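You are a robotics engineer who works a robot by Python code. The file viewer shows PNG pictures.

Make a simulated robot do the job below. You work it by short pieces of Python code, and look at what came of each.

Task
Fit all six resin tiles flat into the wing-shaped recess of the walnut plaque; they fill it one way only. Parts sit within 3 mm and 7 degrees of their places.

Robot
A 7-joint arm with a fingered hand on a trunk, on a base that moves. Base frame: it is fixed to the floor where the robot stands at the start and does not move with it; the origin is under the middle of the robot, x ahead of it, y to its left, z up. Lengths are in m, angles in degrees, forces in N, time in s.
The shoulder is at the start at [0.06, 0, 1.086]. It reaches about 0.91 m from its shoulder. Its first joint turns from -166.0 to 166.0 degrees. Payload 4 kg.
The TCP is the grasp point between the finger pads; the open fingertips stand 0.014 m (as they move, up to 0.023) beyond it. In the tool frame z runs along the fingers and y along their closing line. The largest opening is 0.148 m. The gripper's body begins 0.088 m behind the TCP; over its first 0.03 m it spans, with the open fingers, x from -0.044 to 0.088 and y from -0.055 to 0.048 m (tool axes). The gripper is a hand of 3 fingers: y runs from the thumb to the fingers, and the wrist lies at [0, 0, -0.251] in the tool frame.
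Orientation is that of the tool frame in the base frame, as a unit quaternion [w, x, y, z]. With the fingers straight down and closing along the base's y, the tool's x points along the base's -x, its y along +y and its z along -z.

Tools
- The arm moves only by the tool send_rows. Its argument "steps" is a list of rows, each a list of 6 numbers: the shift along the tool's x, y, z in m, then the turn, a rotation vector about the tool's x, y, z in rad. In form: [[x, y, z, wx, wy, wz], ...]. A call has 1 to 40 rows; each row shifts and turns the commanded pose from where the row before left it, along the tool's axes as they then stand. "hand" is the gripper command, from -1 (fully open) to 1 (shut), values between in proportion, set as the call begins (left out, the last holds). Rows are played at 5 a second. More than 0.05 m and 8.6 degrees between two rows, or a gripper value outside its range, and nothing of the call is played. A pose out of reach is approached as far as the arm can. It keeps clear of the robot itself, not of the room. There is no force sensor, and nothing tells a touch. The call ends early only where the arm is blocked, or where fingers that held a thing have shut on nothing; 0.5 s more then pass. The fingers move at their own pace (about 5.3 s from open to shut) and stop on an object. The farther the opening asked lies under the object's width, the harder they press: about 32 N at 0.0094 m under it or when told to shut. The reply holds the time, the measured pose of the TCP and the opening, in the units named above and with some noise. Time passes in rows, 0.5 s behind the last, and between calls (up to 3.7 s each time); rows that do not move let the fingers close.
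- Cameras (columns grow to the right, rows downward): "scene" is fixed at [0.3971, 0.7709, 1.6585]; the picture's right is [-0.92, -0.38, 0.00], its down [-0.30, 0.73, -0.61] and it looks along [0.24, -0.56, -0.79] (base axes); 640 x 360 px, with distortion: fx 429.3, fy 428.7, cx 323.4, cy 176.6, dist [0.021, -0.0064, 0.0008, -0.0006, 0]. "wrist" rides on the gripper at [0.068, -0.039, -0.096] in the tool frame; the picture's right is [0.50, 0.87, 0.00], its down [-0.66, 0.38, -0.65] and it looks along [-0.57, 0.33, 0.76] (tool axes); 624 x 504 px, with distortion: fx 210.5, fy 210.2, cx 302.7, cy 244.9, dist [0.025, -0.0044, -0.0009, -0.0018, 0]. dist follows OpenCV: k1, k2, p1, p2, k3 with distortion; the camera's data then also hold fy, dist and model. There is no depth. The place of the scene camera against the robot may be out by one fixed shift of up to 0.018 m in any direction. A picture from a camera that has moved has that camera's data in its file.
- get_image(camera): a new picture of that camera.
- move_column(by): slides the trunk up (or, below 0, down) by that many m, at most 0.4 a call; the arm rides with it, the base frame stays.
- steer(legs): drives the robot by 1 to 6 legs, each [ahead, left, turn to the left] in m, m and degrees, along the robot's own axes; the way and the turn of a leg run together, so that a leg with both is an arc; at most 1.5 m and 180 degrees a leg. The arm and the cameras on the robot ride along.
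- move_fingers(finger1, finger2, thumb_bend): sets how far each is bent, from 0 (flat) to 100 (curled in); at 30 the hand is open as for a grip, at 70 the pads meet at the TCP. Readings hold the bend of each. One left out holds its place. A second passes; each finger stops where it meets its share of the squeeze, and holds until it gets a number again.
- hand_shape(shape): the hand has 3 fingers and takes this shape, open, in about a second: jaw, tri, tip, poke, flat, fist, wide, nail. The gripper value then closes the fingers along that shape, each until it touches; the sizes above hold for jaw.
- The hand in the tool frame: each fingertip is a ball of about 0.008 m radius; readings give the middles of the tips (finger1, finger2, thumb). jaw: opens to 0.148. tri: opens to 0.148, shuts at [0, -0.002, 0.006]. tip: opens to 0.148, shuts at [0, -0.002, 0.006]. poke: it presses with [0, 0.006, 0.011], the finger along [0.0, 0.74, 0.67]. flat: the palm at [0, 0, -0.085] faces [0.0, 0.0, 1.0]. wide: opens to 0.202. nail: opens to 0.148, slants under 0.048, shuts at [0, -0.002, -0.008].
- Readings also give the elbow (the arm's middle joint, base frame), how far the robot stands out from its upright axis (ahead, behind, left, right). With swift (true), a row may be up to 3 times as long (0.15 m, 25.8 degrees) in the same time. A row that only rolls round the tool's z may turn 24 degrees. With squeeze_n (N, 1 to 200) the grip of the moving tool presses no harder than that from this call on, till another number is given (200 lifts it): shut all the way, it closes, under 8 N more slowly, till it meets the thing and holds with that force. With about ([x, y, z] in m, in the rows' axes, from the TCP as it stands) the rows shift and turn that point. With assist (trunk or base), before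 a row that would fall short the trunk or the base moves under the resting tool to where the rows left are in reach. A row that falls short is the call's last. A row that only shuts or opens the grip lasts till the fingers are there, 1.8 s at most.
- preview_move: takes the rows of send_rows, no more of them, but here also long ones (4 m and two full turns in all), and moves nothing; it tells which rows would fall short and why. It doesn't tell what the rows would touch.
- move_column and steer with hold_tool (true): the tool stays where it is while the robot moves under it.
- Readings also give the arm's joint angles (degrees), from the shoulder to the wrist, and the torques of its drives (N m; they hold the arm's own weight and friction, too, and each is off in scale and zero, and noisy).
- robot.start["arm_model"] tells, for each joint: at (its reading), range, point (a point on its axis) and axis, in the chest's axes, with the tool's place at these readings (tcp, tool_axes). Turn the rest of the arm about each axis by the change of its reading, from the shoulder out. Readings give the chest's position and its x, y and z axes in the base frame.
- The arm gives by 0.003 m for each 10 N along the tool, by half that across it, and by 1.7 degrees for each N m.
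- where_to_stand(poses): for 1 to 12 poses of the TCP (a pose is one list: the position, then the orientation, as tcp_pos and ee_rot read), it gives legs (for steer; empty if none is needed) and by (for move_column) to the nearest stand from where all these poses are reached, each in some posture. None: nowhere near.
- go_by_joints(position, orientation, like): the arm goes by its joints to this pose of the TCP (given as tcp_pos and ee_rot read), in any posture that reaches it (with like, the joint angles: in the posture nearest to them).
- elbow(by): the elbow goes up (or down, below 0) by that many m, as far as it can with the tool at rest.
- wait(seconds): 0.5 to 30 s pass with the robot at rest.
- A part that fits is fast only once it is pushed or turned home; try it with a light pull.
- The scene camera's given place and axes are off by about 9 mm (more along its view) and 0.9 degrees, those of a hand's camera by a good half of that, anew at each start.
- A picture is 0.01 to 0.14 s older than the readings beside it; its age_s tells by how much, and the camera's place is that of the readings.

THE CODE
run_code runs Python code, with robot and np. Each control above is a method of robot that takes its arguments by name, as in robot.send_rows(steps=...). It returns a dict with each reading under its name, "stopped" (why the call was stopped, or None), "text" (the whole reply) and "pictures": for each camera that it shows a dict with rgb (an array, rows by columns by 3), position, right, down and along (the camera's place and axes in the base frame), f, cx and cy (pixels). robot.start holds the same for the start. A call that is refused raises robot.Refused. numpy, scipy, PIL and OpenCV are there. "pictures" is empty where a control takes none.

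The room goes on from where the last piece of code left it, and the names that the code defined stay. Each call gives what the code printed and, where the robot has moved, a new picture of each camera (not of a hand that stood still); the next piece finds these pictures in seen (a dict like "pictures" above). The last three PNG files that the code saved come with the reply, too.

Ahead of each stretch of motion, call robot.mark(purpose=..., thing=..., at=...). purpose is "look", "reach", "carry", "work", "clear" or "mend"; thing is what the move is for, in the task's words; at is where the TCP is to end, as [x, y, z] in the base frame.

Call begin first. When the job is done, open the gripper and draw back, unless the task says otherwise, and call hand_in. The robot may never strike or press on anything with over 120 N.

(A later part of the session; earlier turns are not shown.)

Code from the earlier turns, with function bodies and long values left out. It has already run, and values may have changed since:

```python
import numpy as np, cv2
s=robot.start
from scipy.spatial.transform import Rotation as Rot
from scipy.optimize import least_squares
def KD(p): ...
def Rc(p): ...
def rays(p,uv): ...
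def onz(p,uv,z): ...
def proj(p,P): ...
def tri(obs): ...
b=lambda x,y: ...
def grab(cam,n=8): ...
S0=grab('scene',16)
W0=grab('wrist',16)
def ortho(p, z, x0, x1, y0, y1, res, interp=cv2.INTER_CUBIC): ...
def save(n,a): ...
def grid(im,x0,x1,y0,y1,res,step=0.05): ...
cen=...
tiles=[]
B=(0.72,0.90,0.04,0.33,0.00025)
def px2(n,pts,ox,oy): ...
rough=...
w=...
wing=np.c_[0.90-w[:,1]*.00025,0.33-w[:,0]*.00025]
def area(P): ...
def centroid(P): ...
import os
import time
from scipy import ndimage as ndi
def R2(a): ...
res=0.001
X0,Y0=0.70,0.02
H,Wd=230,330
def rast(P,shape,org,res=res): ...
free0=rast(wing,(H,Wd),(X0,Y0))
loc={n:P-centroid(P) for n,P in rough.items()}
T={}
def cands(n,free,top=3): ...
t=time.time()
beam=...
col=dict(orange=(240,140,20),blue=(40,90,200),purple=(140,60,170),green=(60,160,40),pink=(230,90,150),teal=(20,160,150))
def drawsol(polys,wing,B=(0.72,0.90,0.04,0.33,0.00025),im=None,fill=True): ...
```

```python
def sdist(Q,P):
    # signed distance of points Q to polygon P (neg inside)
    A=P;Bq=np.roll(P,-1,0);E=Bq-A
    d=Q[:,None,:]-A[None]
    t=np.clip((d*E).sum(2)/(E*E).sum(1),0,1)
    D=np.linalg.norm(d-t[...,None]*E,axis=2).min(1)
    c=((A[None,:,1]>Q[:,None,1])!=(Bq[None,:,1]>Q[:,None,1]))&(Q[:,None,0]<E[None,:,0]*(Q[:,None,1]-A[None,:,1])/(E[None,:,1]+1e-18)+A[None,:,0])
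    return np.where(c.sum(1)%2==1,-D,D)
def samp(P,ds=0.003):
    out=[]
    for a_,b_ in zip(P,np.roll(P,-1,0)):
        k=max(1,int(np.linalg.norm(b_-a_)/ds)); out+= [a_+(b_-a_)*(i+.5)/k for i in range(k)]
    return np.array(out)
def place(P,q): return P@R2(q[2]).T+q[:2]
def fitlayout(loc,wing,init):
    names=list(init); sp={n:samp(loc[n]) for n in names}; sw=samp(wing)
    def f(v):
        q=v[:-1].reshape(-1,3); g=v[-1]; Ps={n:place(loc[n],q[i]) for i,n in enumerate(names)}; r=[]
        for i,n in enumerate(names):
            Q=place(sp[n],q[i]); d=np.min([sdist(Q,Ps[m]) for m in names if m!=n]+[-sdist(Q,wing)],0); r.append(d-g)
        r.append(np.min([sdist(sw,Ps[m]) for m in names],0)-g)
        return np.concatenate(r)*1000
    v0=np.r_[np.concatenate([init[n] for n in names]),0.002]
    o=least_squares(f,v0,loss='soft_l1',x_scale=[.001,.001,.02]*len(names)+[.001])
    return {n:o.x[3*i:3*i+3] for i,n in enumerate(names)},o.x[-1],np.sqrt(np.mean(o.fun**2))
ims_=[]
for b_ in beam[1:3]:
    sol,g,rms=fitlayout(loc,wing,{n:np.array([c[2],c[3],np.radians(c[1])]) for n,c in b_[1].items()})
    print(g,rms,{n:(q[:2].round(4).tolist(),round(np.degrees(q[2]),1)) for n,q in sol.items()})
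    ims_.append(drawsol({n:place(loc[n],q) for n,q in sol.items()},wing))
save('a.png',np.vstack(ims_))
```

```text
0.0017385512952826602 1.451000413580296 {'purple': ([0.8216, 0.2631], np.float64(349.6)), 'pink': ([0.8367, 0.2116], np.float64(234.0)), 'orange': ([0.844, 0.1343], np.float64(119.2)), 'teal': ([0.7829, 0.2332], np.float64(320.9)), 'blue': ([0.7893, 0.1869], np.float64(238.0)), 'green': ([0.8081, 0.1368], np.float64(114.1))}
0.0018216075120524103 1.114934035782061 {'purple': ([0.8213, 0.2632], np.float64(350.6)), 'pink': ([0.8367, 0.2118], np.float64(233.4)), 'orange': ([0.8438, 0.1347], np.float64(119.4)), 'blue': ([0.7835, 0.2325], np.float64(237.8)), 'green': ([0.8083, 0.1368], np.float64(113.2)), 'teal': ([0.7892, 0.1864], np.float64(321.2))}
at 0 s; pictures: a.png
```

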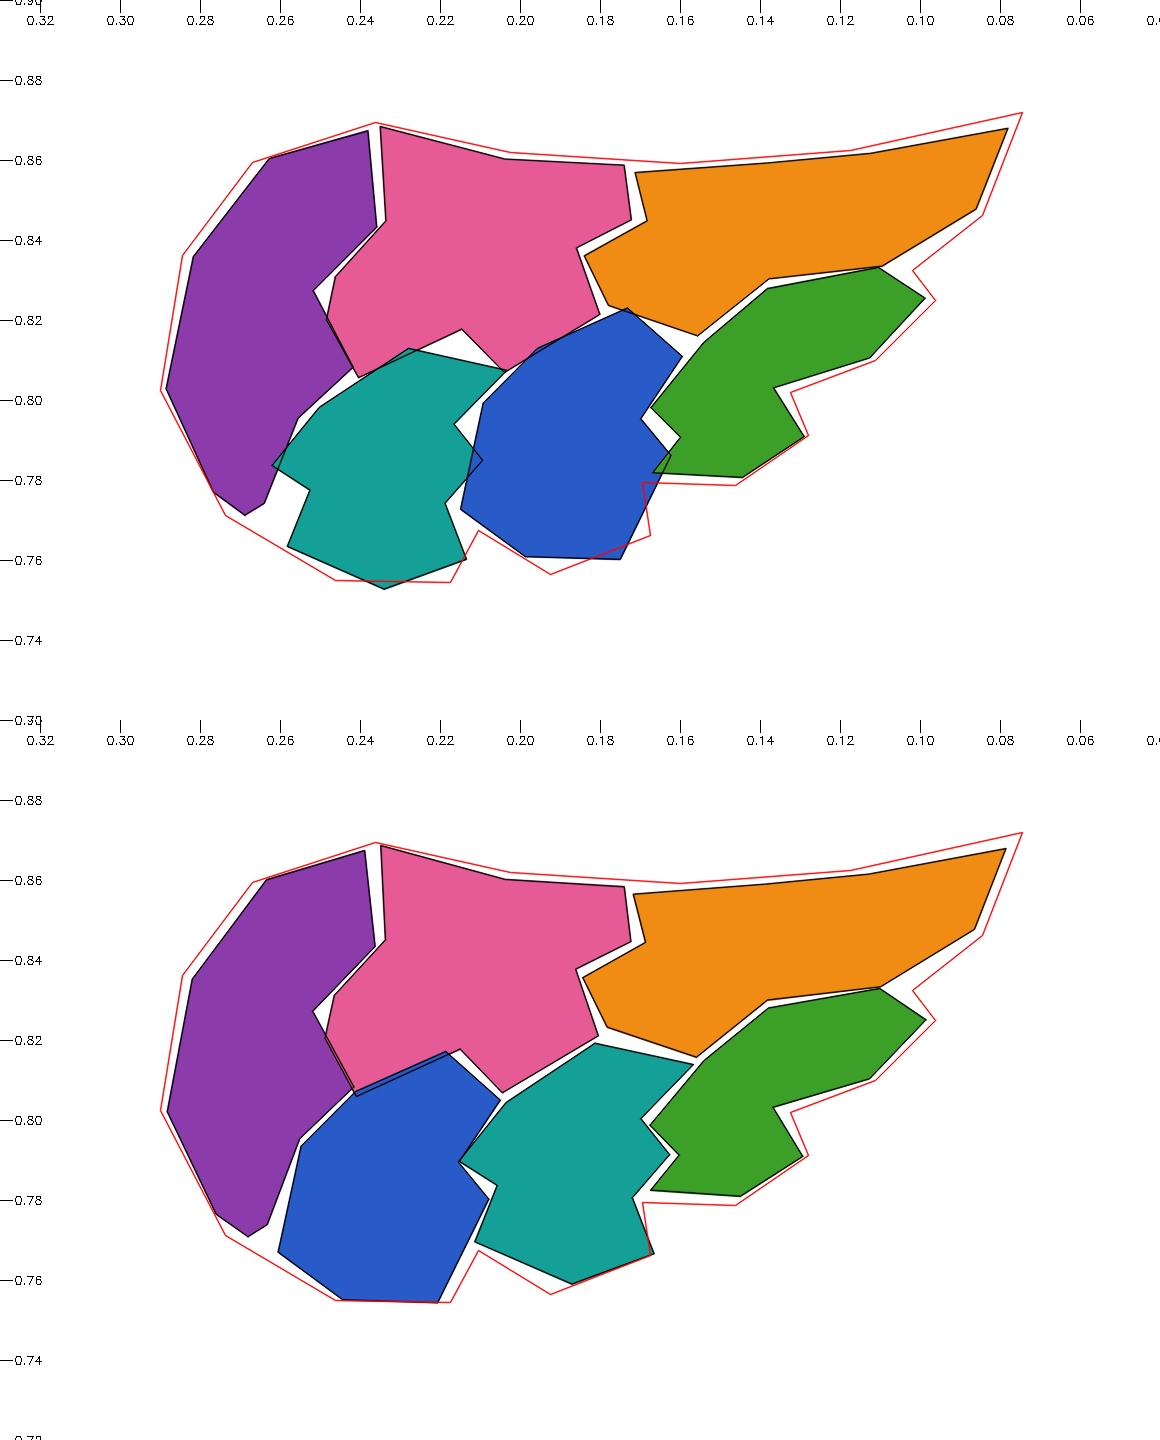

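```python
def Rtool(yaw,lean=0,leandir=0):
    # yaw: rotation about base z (deg) from the start orientation; lean: fingers lean toward leandir
    R=Rot.from_euler('z',yaw,degrees=True)*Rot.from_matrix(np.diag([-1.,1,-1]))
    a=np.radians(leandir); ax=np.array([np.sin(a),-np.cos(a),0])
    return Rot.from_rotvec(ax*np.radians(lean))*R
def quat(R): q=R.as_quat(); return [float(q[3]),float(q[0]),float(q[1]),float(q[2])]
def unq(q): return Rot.from_quat([q[1],q[2],q[3],q[0]])
print(Rtool(0,10,0).apply([0,0,1]))
def wts(ps):
    try:
        r=robot.where_to_stand(poses=[[float(v) for v in p[:3]]+quat(Rtool(*p[3:])) for p in ps]); return r['text']
    except robot.Refused as e: return str(e)
for n,q in sol.items():
    c=centroid(rough[n])
    print(n,c.round(3),q[:2].round(3))
    print('  pick ',wts([(c[0],c[1],0.83,0)]))
    print('  place',wts([(q[0],q[1],0.84,0)]))
    print('  both ',wts([(c[0],c[1],0.83,0),(q[0],q[1],0.84,0)]))
```

```text
[ 0.17364818  0.         -0.98480775]
purple [0.673 0.512] [0.821 0.263]
  pick  legs: [[0.075, 0.45, 0.0]]
by: 0.0
  place legs: None
by: None
  both  legs: None
by: None
pink [ 0.791 -0.015] [0.837 0.212]
  pick  legs: [[0.15, 0.0, 0.0]]
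by: 0.0
  place legs: None
by: None
  both  legs: None
by: None
orange [0.817 0.505] [0.844 0.135]
  pick  legs: None
by: None
  place legs: None
by: None
  both  legs: None
by: None
blue [0.841 0.408] [0.783 0.232]
  pick  legs: None
by: None
  place legs: [[0.15, 0.0, 0.0]]
by: 0.0
  both  legs: None
by: None
green [0.65  0.422] [0.808 0.137]
  pick  legs: [[0.075, 0.3, 0.0]]
by: 0.0
  place legs: [[0.15, 0.0, 0.0]]
by: 0.0
  both  legs: [[0.15, 0.0, 0.0]]
by: 0.0
teal [ 0.663 -0.041] [0.789 0.186]
  pick  legs: [[0.075, 0.0, 0.0]]
by: 0.0
  place legs: [[0.15, 0.0, 0.0]]
by: 0.0
  both  legs: [[0.15, 0.0, 0.0]]
by: 0.0
at 0 s; pictures: scene, wrist
```

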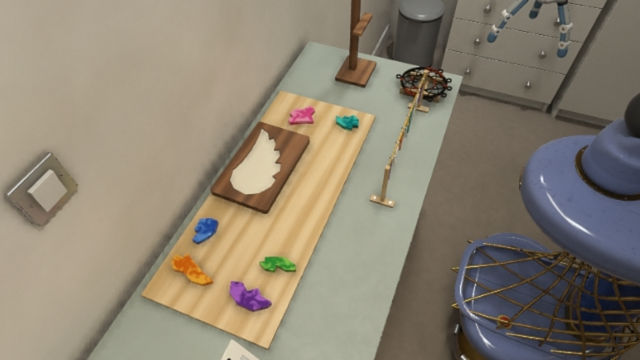

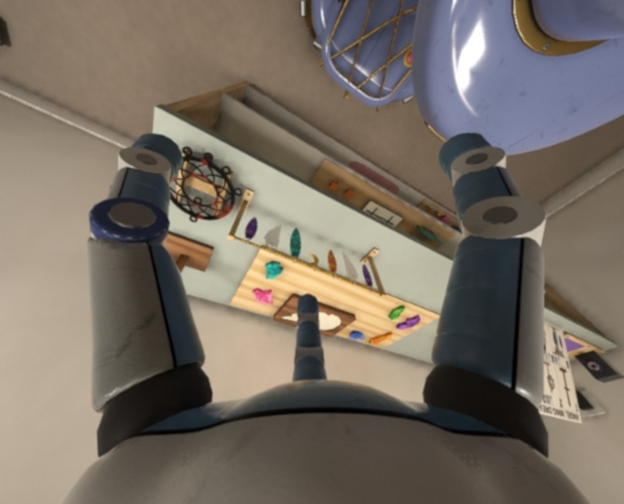

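```python
for x in (0.70,0.74,0.78,0.81,0.83,0.85):
    print(x,[wts([(x,y,0.835,0)]).replace('\n',' ') for y in (0,0.15,0.3)])
def rel(p0,R0,p1,R1):
    return list(R0.inv().apply(np.array(p1)-p0))+list((R0.inv()*R1).as_rotvec())
p0=np.array(s['tcp_pos']);R0=unq(s['ee_rot'])
for x in (0.66,0.68,0.69,0.70,0.71,0.72,0.73):
    r=robot.preview_move(steps=[[float(v) for v in rel(p0,R0,[x,0,0.835],Rtool(0))]]); print(x,r['text'])
print(r.keys())
```

```text
0.7 ['legs: [[0.15, 0.0, 0.0]] by: 0.0', 'legs: [[0.15, 0.0, 0.0]] by: 0.0', 'legs: [[0.15, 0.0, 0.0]] by: 0.0']
0.74 ['legs: [[0.15, 0.0, 0.0]] by: 0.0', 'legs: [[0.15, 0.0, 0.0]] by: 0.0', 'legs: [[0.15, 0.0, 0.0]] by: 0.0']
0.78 ['legs: [[0.15, 0.0, 0.0]] by: 0.0', 'legs: [[0.15, 0.0, 0.0]] by: 0.0', 'legs: None by: None']
0.81 ['legs: [[0.15, 0.0, 0.0]] by: 0.0', 'legs: [[0.15, 0.0, 0.0]] by: 0.0', 'legs: None by: None']
0.83 ['legs: [[0.15, 0.0, 0.0]] by: 0.0', 'legs: None by: None', 'legs: None by: None']
0.85 ['legs: None by: None', 'legs: None by: None', 'legs: None by: None']
0.66 every row is in reach
fingertips at the last pose, as now bent (base frame): [[0.589, 0.041, 0.83], [0.731, 0.041, 0.83], [0.66, -0.082, 0.83]]
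0.68 every row is in reach
fingertips at the last pose, as now bent (base frame): [[0.609, 0.041, 0.83], [0.751, 0.041, 0.83], [0.68, -0.082, 0.83]]
0.69 every row is in reach
fingertips at the last pose, as now bent (base frame): [[0.619, 0.041, 0.83], [0.761, 0.041, 0.83], [0.69, -0.082, 0.83]]
0.7 every row is in reach
fingertips at the last pose, as now bent (base frame): [[0.629, 0.041, 0.83], [0.771, 0.041, 0.83], [0.7, -0.082, 0.83]]
0.71 every row is in reach
fingertips at the last pose, as now bent (base frame): [[0.639, 0.041, 0.83], [0.781, 0.041, 0.83], [0.71, -0.082, 0.83]]
0.72 every row is in reach
fingertips at the last pose, as now bent (base frame): [[0.649, 0.041, 0.83], [0.791, 0.041, 0.83], [0.72, -0.082, 0.83]]
0.73 would fall short: row 1 (row 1: the arm is stretched; short by 0.006 m and 0.0 degrees; no clear posture reaches the last pose from here; it does with the base 0.1 m ahead and 0.0 to the left; it does with the tool turned by [0.0, -15.0, 0.0] degrees about the base axes; with assist the robot looks for a place from which the rows are in reach)
fingertips at the last pose, as now bent (base frame): [[0.659, 0.041, 0.83], [0.801, 0.041, 0.83], [0.73, -0.082, 0.83]]
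dict_keys(['stopped', 'text', 'would fall short', 'fingertips at the last pose, as now bent (base frame)', 'pictures'])
at 0 s; pictures: scene, wrist
```

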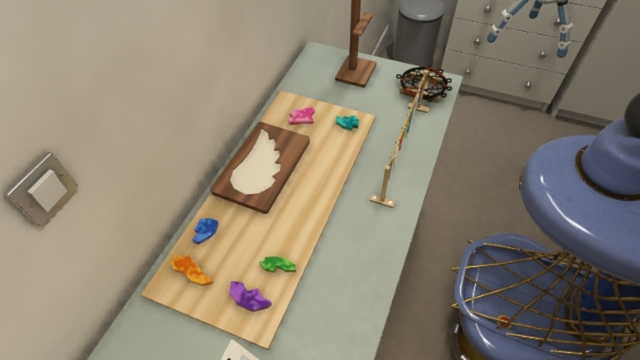

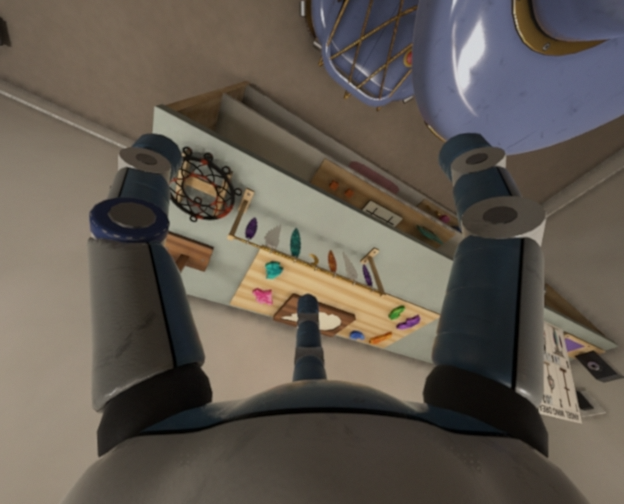

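```python
print([wts([(0.78,y,0.9,0)]).replace('\n',' ') for y in (-0.3,-0.45)])
B=(-0.1,0.5,-0.35,0.45,0.001)
save('a.png',np.vstack([np.hstack([grid(ortho(p,z,*B),*B,0.05) for p in (W0,S0)]) for z in (0.33,0.84)]))
save('b.png',cv2.resize(S0['rgb'][:,400:],None,fx=3.5,fy=3.5,interpolation=cv2.INTER_CUBIC))
```

```text
['legs: [[0.15, -0.225, 0.0]] by: 0.0', 'legs: [[0.225, -0.6, 0.0]] by: 0.0']
at 0 s; pictures: scene, wrist, a.png, b.png
```

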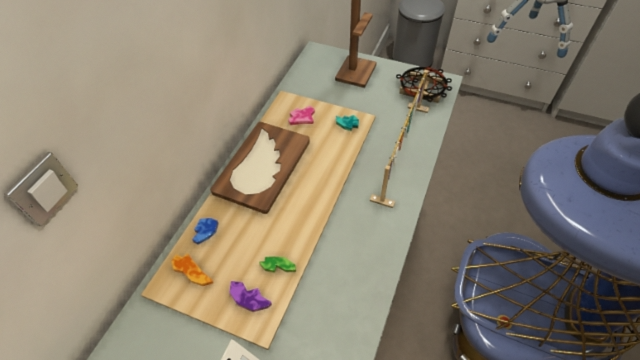

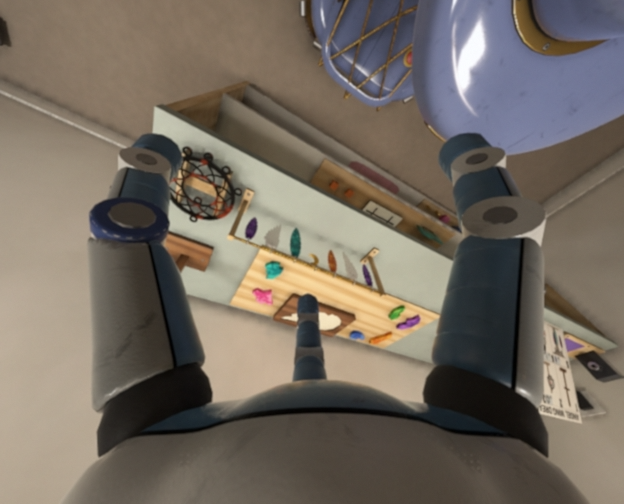

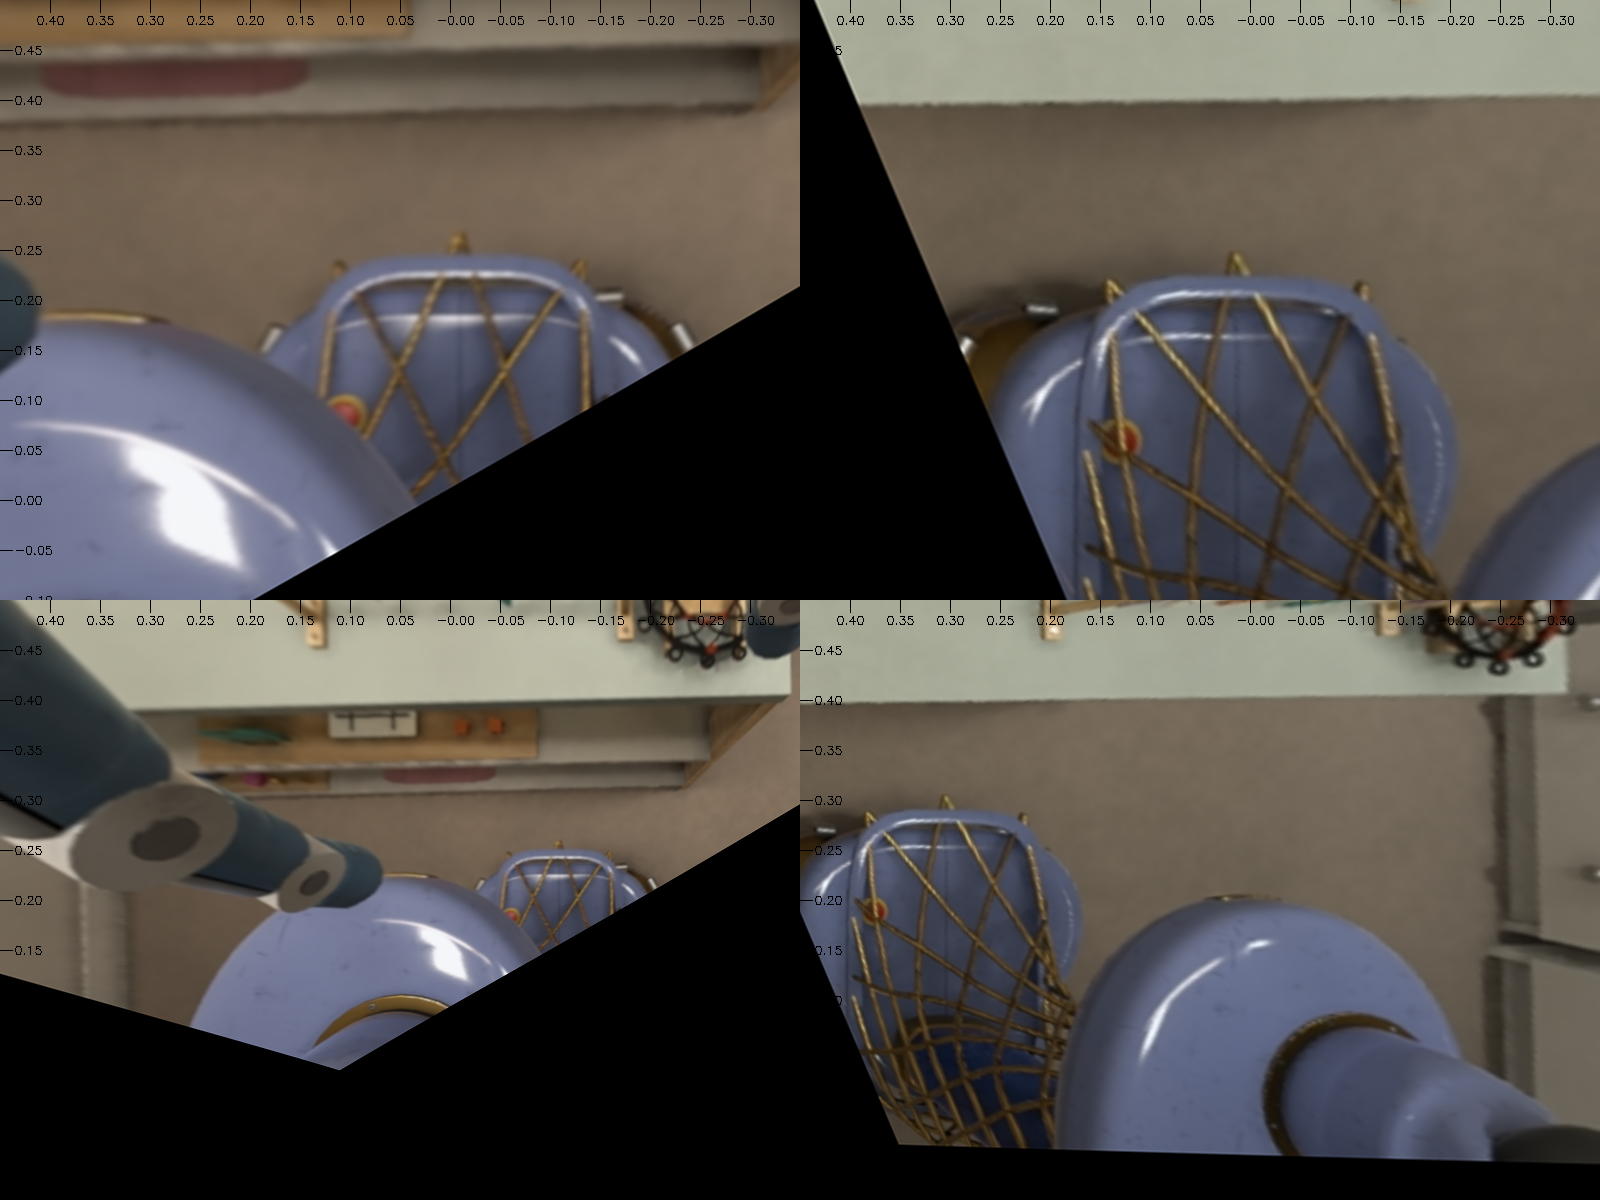

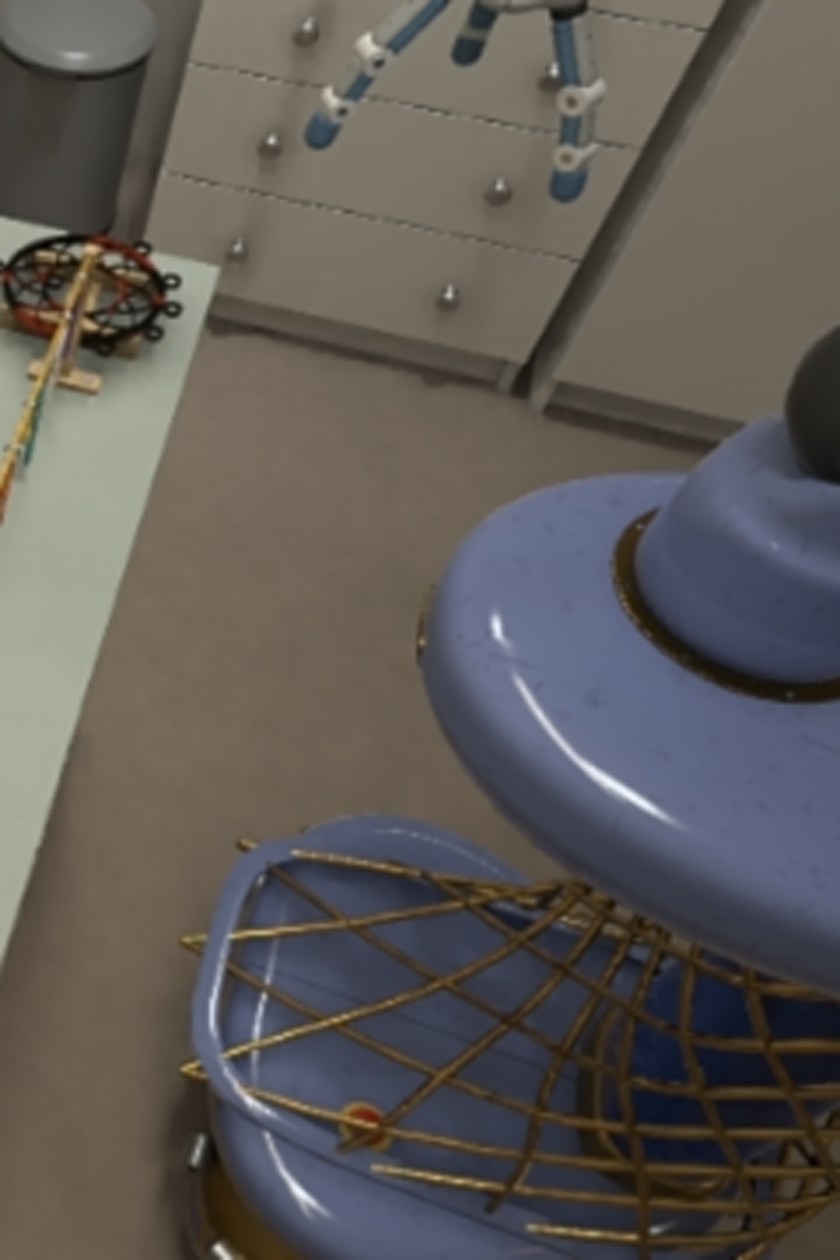

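```python
RB=0.008
def sdfield(P,half=0.09,r=0.00025):
    xs=np.arange(-half,half,r); X,Y=np.meshgrid(xs,xs,indexing='ij')
    D=np.concatenate([sdist(q,P) for q in np.array_split(np.c_[X.ravel(),Y.ravel()],20)]).reshape(X.shape)
    return lambda Q: ndi.map_coordinates(D,[(Q[...,0]+half)/r,(Q[...,1]+half)/r],order=1,mode='nearest')
def contact(F,C,u):
    r=np.full(C.shape[:-1],0.075)
    for i in range(40): r=np.maximum(r-(F(C+r[...,None]*u)-RB),0)
    Q=C+r[...,None]*u; e=0.0003
    n=np.stack([F(Q+[e,0])-F(Q-[e,0]),F(Q+[0,e])-F(Q-[0,e])],-1)
    al=np.degrees(np.arctan2(u[0]*n[...,1]-u[1]*n[...,0],n@u))
    return r,al
def grasps(P,top=4,dr=0.0015):
    F=sdfield(P); g=np.arange(-0.02,0.0201,0.001); C=np.stack(np.meshgrid(g,g,indexing='ij'),-1); out=[]
    for th in range(0,120,2):
        us=[np.array([np.cos(np.radians(th+k*120)),np.sin(np.radians(th+k*120))]) for k in range(3)]
        ra=[contact(F,C,u) for u in us]; r=np.array([x[0] for x in ra]); al=np.array([x[1] for x in ra])
        worst=np.array([ndi.maximum_filter(np.abs(x),size=3) for x in al])
        cost=worst.max(0)*.7+worst.mean(0)*.3+np.linalg.norm(C,axis=-1)*700+np.maximum(np.ptp(r,axis=0)-dr,0)*8000+np.abs(al.mean(0))*.3
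        i,j=np.unravel_index(cost.argmin(),cost.shape)
        out.append(dict(cost=cost[i,j],th=th,c=C[i,j],r=r[:,i,j],al=al[:,i,j],worst=worst[:,i,j]))
    out.sort(key=lambda d:d['cost']); o=[]
    for d in out:
        if all(abs((d['th']-e['th']+60)%120-60)>12 for e in o): o.append(d)
    return o[:top]
def drawgrasp(n,P,d):
    B=(-.07,.07,-.07,.07,0.0005); im=drawsol({n:P},None,B)
    f=lambda p:(int((.07-p[1])/.0005),int((.07-p[0])/.0005))
    for k in range(3):
        a_=np.radians(d['th']+120*k); q=d['c']+d['r'][k]*np.array([np.cos(a_),np.sin(a_)])
        cv2.circle(im,f(q),16,(0,0,0),1); cv2.line(im,f(q),f(d['c']),(0,0,0),1)
    cv2.circle(im,f([0,0]),3,(255,255,255),-1); return im
rows=[]
for n in sol:
    P=loc[n]@R2(sol[n][2]).T; G=grasps(P,3)
    for d in G: print(n,round(d['cost']),d['th'],(d['c']*1000).round(),(d['r']*1000).round(1),d['al'].round(),d['worst'].round())
    rows.append(np.vstack([drawgrasp(n,P,d) for d in G]))
save('a.png',np.hstack(rows))
```

```text
purple 39 26 [-8.  6.] [35.4 34.9 35.2] [ 27. -30.  22.] [27. 30. 31.]
purple 41 74 [ 5. -8.] [36.2 34.9 36.2] [  5.  30. -38.] [ 5. 30. 38.]
purple 46 46 [-20.   4.] [34.6 35.8 34.5] [ 33. -21.   2.] [33. 21. 11.]
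pink 23 96 [-3.  5.] [38.5 37.5 37.7] [-18.  -5.  20.] [18.  5. 20.]
pink 26 110 [-5.  7.] [40.1 38.8 39.6] [ -2. -19.  -5.] [11. 19.  5.]
pink 30 24 [-1.  8.] [44.3 44.5 44.6] [-3. -2. 25.] [12. 12. 25.]
orange 51 18 [-9.  3.] [33.3 34.6 34.4] [-14.  23. -47.] [14. 23. 47.]
orange 58 82 [ 2. 15.] [28.9 28.6 27.9] [22. 17. 44.] [22. 17. 44.]
orange 65 66 [9. 0.] [30.8 30.1 29.5] [-62.   1.  65.] [62.  1. 65.]
blue 15 34 [-5.  2.] [33.7 33.2 34.6] [11. -9. -0.] [11. 10.  8.]
blue 16 14 [-2.  3.] [34.4 35.  33.7] [ 10.  10. -10.] [13. 10. 10.]
blue 20 72 [ 1. -5.] [36.8 38.8 38.5] [ 2. -2. -2.] [ 8. 11. 13.]
green 31 104 [-2.  9.] [30.7 30.3 31.3] [-14.  -8.  26.] [24. 11. 26.]
green 39 66 [ 15. -14.] [23.9 23.6 24.6] [-27.  10.  20.] [27. 10. 20.]
green 41 10 [-12.  14.] [28.1 29.5 29.6] [ 29.   1. -17.] [29. 11. 27.]
teal 11 42 [-3.  1.] [32.4 32.9 33.2] [ 1. -5. -0.] [9. 5. 9.]
teal 16 94 [ 2. -1.] [37.9 38.6 37.4] [  5. -13.  14.] [13. 14. 14.]
teal 22 56 [-5.  1.] [33.4 32.7 32.6] [ -5. -15.  13.] [ 5. 19. 13.]
at 0 s; pictures: a.png
```

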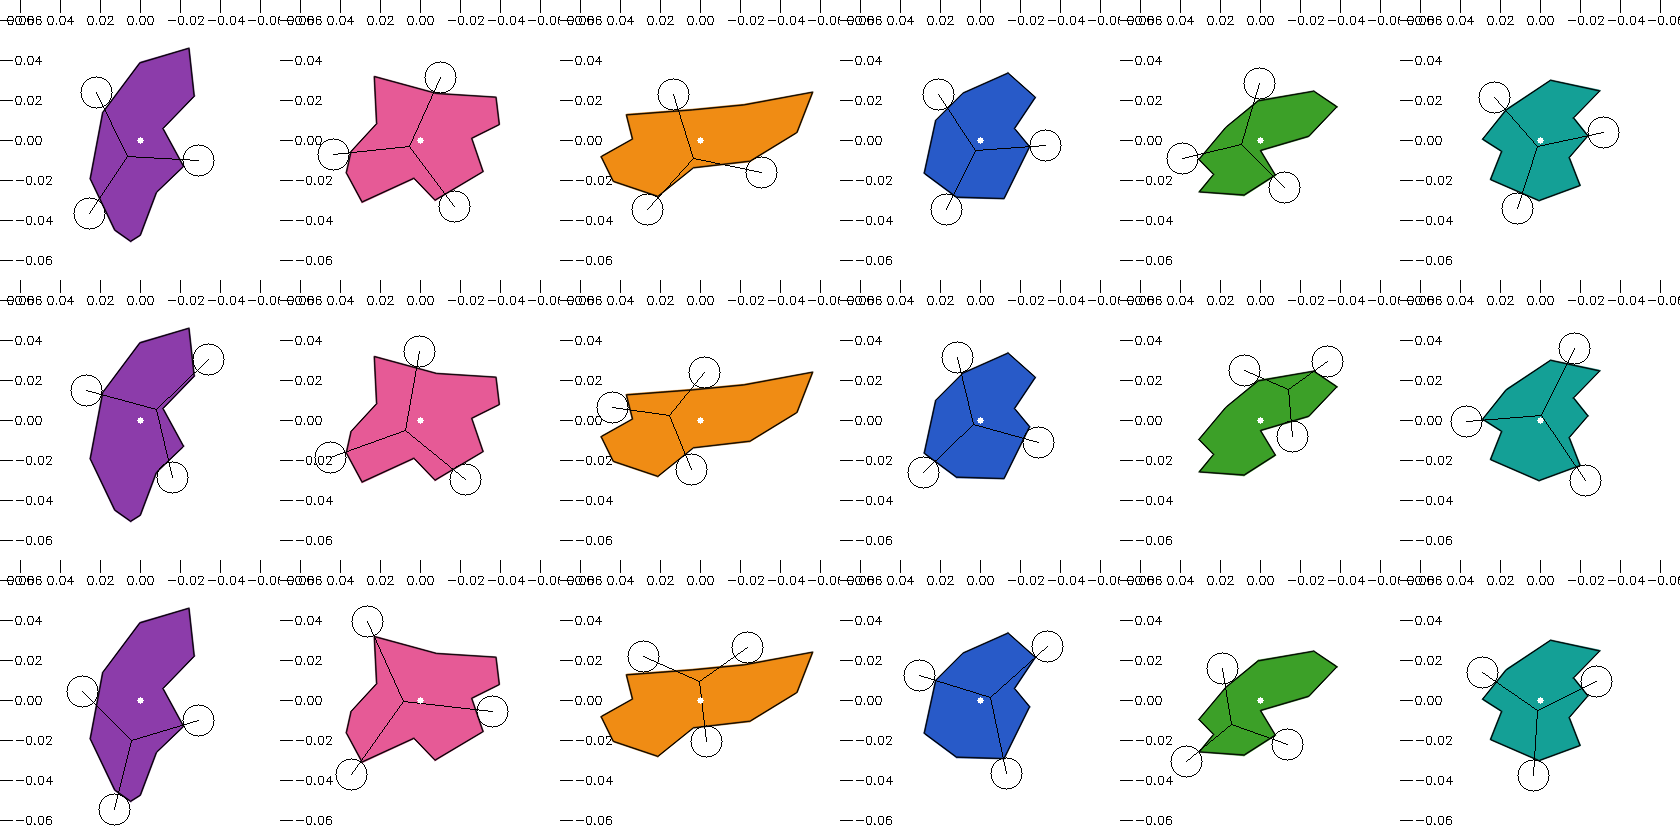

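```python
LOG=[]
def show(r):
    global cur
    cur=r; LOG.append({k:v for k,v in r.items() if k!='pictures'})
    print({k:r.get(k) for k in('stopped','clock','tcp_pos','ee_rot','width','bend','fingertips','joint angles','joint torques','elbow','robot x, y, heading','chest position')})
views={}
def snap(name,n=8):
    v=grab('wrist',n); v['read']=LOG[-1]; views[name]=v; v['scene']=grab('scene',4); return v
show(s); W0['read']=LOG[-1]; views['w0']=W0
robot.mark(purpose='reach',thing='purple resin tile',at=[0.459,0.22,1.11])
r=robot.steer(legs=[[0.137,0.36,0]]); show(r); print(r['text'])
v=snap('w1')
```

```text
{'stopped': None, 'clock': 0.0, 'tcp_pos': [0.3218, -0.1399, 1.1103], 'ee_rot': [0.0, 0.0, 1.0, -0.001], 'width': 0.1481, 'bend': [30.0, 30.0, 30.0], 'fingertips': [[0.0712, 0.0409, 0.0063], [-0.0713, 0.041, 0.0058], [0.0, -0.0815, 0.0054]], 'joint angles': [10.6, -10.4, -15.3, 117.5, -2.9, 72.5, -114.8], 'joint torques': [-0.77, -6.97, 0.2, -4.62, -0.06, 0.02, 0.04], 'elbow': [0.0329, -0.0055, 1.4274], 'robot x, y, heading': [-0.0005, 0.0008, -0.1], 'chest position': [0.0002, 0.001, 1.0867]}
{'stopped': None, 'clock': 2.7, 'tcp_pos': [0.46, 0.2247, 1.1102], 'ee_rot': [0.0, 0.004, 1.0, 0.0], 'width': 0.1481, 'bend': [30.0, 30.0, 30.0], 'fingertips': [[0.0712, 0.0409, 0.0063], [-0.0713, 0.041, 0.0058], [0.0, -0.0815, 0.0054]], 'joint angles': [10.6, -10.4, -15.3, 117.5, -2.9, 72.5, -114.8], 'joint torques': [-0.69, -7.13, 0.22, -4.71, -0.18, -0.01, 0.05], 'elbow': [0.1723, 0.3636, 1.4236], 'robot x, y, heading': [0.139, 0.3696, -0.4], 'chest position': [0.1391, 0.3686, 1.0859]}
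clock: 2.7
tcp_pos: [0.46, 0.2247, 1.1102]
ee_rot: [0.0, 0.004, 1.0, 0.0]
width: 0.1481
shape: jaw
bend: [30.0, 30.0, 30.0]
fingertips: [[0.0712, 0.0409, 0.0063], [-0.0713, 0.041, 0.0058], [0.0, -0.0815, 0.0054]]
joint angles: [10.6, -10.4, -15.3, 117.5, -2.9, 72.5, -114.8]
joint torques: [-0.69, -7.13, 0.22, -4.71, -0.18, -0.01, 0.05]
elbow: [0.1723, 0.3636, 1.4236]
trunk travel left (down, up): [-0.521, 0.069]
robot x, y, heading: [0.139, 0.3696, -0.4]
stands out: [0.404, 0.341, 0.336, 0.321]
chest position: [0.1391, 0.3686, 1.0859]
chest axes: [[1.0, -0.009, -0.0001], [0.009, 1.0, -0.0005], [0.0001, 0.0005, 1.0]]
at 3 s; pictures: scene, wrist
```

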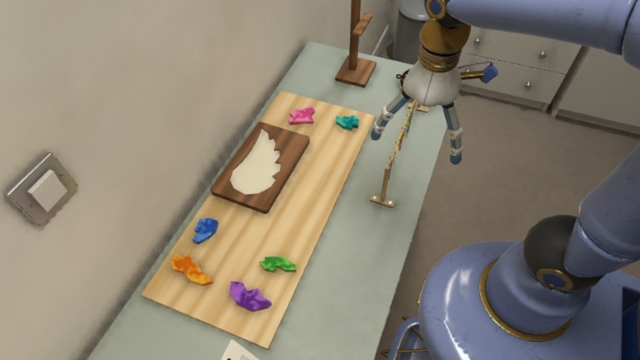

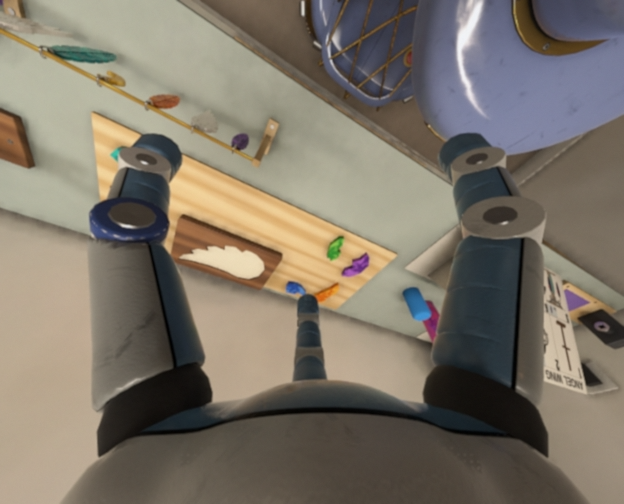

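```python
from scipy.interpolate import PchipInterpolator
def yawof(R): 
    y=R.apply([0,1,0]); a=np.degrees(np.arctan2(-y[0],y[1])); return (a+270)%360-270
def pose(): return np.array(cur['tcp_pos']),unq(cur['ee_rot'])
def plan(wps,v=0.035,w=8.0,ease=True,start=None,minrows=1):
    # wps: [x,y,z,yaw(,lean x,lean y)]; smooth path from the present pose
    p0,R0=start or pose(); y0=yawof(R0); t0=(R0*Rtool(y0).inv()).as_rotvec()
    K=np.array([list(p0)+[y0]+list(np.degrees(t0[:2]))]+[list(q)+[0]*(6-len(q)) for q in wps],float)
    cost=lambda D:np.maximum(np.linalg.norm(D[:,:3],axis=1)/v,np.linalg.norm(D[:,3:],axis=1)/w)
    t=np.r_[0,np.cumsum(cost(np.diff(K,axis=0))+1e-6)]
    Q=PchipInterpolator(t,K)(np.linspace(0,t[-1],400)); L=np.r_[0,np.cumsum(cost(np.diff(Q,axis=0))+1e-9)]
    n=max(minrows,1)
    while True:
        sp=np.ones(n)
        if ease: sp=np.minimum(1,np.minimum((np.arange(n)+1)/2.0,(n-np.arange(n))/2.5))
        if sp.sum()>=L[-1]: break
        n+=1
    u=np.cumsum(sp)/sp.sum()*L[-1]
    W=np.array([np.interp(u,L,Q[:,i]) for i in range(6)]).T
    rows=[];p,R=p0,R0
    for q in W:
        R1=Rot.from_rotvec(np.radians([q[4],q[5],0]))*Rtool(q[3]); rows.append([float(x) for x in rel(p,R,q[:3],R1)]); p,R=q[:3],R1
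    return rows
def go(wps,v=0.035,w=8.0,minrows=1,start=None,**kw):
    rows=plan(wps,v,w,minrows=minrows,start=start)
    assert len(rows)<=40,len(rows)
    pv=robot.preview_move(steps=rows)
    if not pv['text'].startswith('every'): print('NOT MOVED',pv['text']); raise RuntimeError('reach')
    r=robot.send_rows(steps=rows,**kw); print(len(rows),'rows'); show(r); return r
robot.mark(purpose='look',thing='wing-shaped recess of the walnut plaque',at=[0.745,0.19,0.925])
go([[0.62,0.2,1.05,-12],[0.745,0.19,0.925,-24]])
v=snap('w2')
```

```text
12 rows
{'stopped': None, 'clock': 5.6, 'tcp_pos': [0.7453, 0.1888, 0.9248], 'ee_rot': [-0.001, 0.209, 0.978, 0.0], 'width': 0.1481, 'bend': [30.0, 30.0, 30.0], 'fingertips': [[0.0712, 0.0409, 0.0063], [-0.0713, 0.041, 0.0058], [0.0, -0.0815, 0.0054]], 'joint angles': [10.4, 47.5, -12.6, 69.9, 10.4, 63.8, -90.0], 'joint torques': [-0.8, -26.23, -1.86, -4.13, -0.04, -0.07, 0.01], 'elbow': [0.4632, 0.3057, 1.2837], 'robot x, y, heading': [0.1388, 0.3692, -0.4], 'chest position': [0.1401, 0.3671, 1.0864]}
at 6 s; pictures: scene, wrist
```

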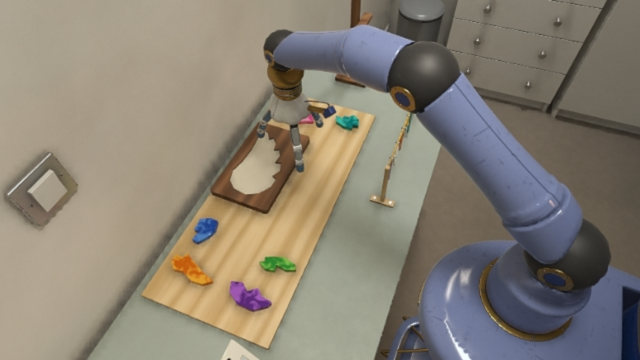

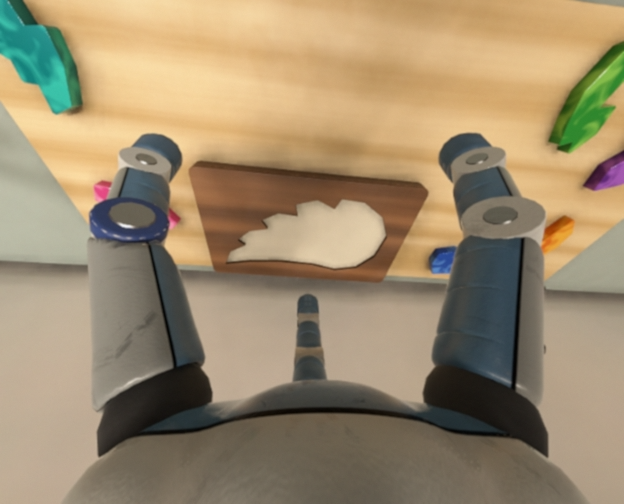

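```python
B=(0.72,0.92,0.03,0.33,0.00025)
save('a.png',drawsol({},wing,B,ortho(v,0.815,*B,cv2.INTER_LANCZOS4)))
save('b.png',cv2.resize(v['rgb'][150:290,180:440],None,fx=6,fy=6,interpolation=cv2.INTER_CUBIC))
def camintool(v):
    R=unq(v['read']['ee_rot']); return R.inv().apply(v['position']-np.array(v['read']['tcp_pos'])),R.inv().as_matrix()@Rc(v)
for k,u in views.items(): print(k,u['position'],*[x.round(4) for x in camintool(u)])
print(cur['pictures'].keys(), seen['wrist']['position'])
```

```text
w0 [ 0.2552 -0.18    1.2071] [ 0.0666 -0.0403 -0.0967] [[ 0.4998 -0.6557 -0.566 ]
 [ 0.8662  0.3773  0.3279]
 [-0.0015 -0.6542  0.7564]]
w1 [0.3933 0.1867 1.2081] [ 0.0664 -0.0385 -0.0979] [[ 4.981e-01 -6.565e-01 -5.665e-01]
 [ 8.671e-01  3.768e-01  3.257e-01]
 [-4.000e-04 -6.535e-01  7.569e-01]]
w2 [0.6697 0.1804 1.0214] [ 0.0658 -0.0386 -0.0965] [[ 0.5007 -0.6563 -0.5644]
 [ 0.8657  0.3776  0.3288]
 [-0.0027 -0.6532  0.7572]]
dict_keys([]) [0.6697 0.1804 1.0214]
at 6 s; pictures: a.png, b.png
```

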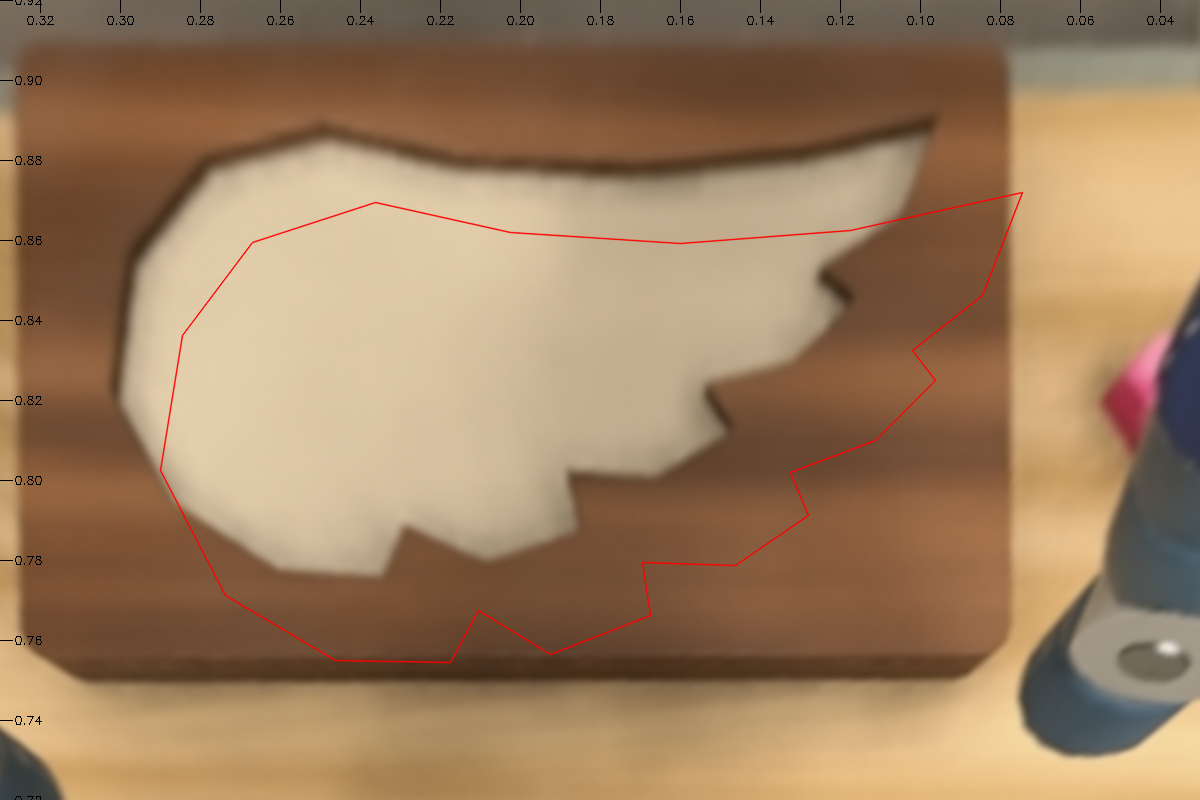

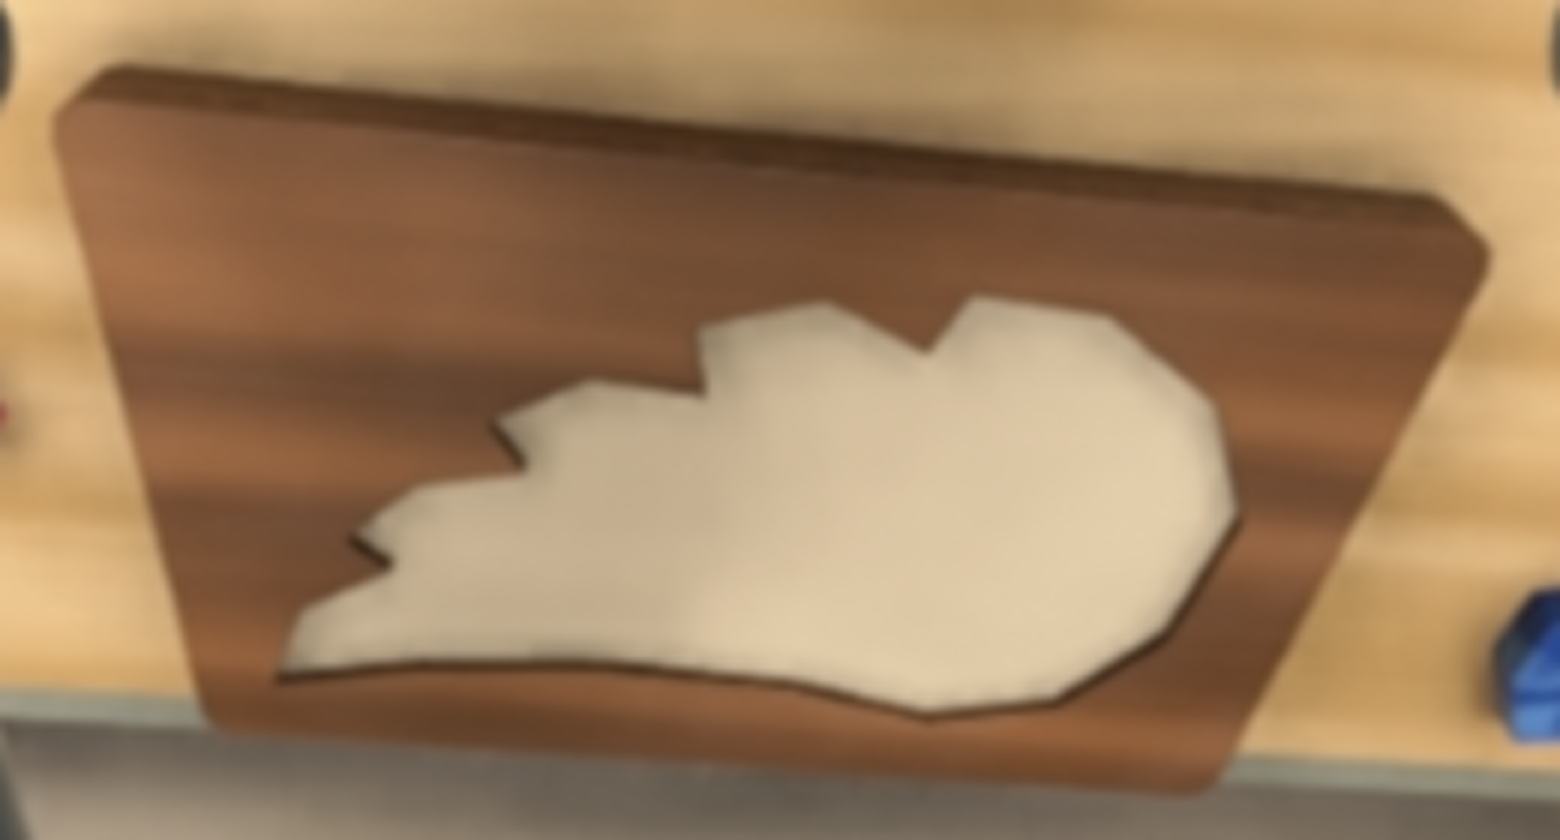

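```python
robot.mark(purpose='reach',thing='purple resin tile',at=[0.695,0.505,0.915])
go([[0.695,0.505,0.915,-62]])
v=snap('w3')
B=(0.58,0.94,0.28,0.64,0.0003)
save('a.png',grid(ortho(v,0.81,*B,cv2.INTER_LANCZOS4),*B,0.02))
```

```text
11 rows
{'stopped': None, 'clock': 8.3, 'tcp_pos': [0.6948, 0.5048, 0.917], 'ee_rot': [0.002, 0.515, 0.857, 0.0], 'width': 0.1481, 'bend': [30.0, 30.0, 30.0], 'fingertips': [[0.0712, 0.0409, 0.0063], [-0.0713, 0.041, 0.0058], [0.0, -0.0815, 0.0054]], 'joint angles': [-30.9, 38.8, -21.2, 89.6, 15.9, 54.4, -24.0], 'joint torques': [-0.49, -23.05, -2.38, -3.84, 0.11, -0.07, -0.02], 'elbow': [0.4124, 0.4778, 1.3259], 'robot x, y, heading': [0.1388, 0.3691, -0.4], 'chest position': [0.1396, 0.3683, 1.0851]}
at 8 s; pictures: scene, wrist, a.png
```

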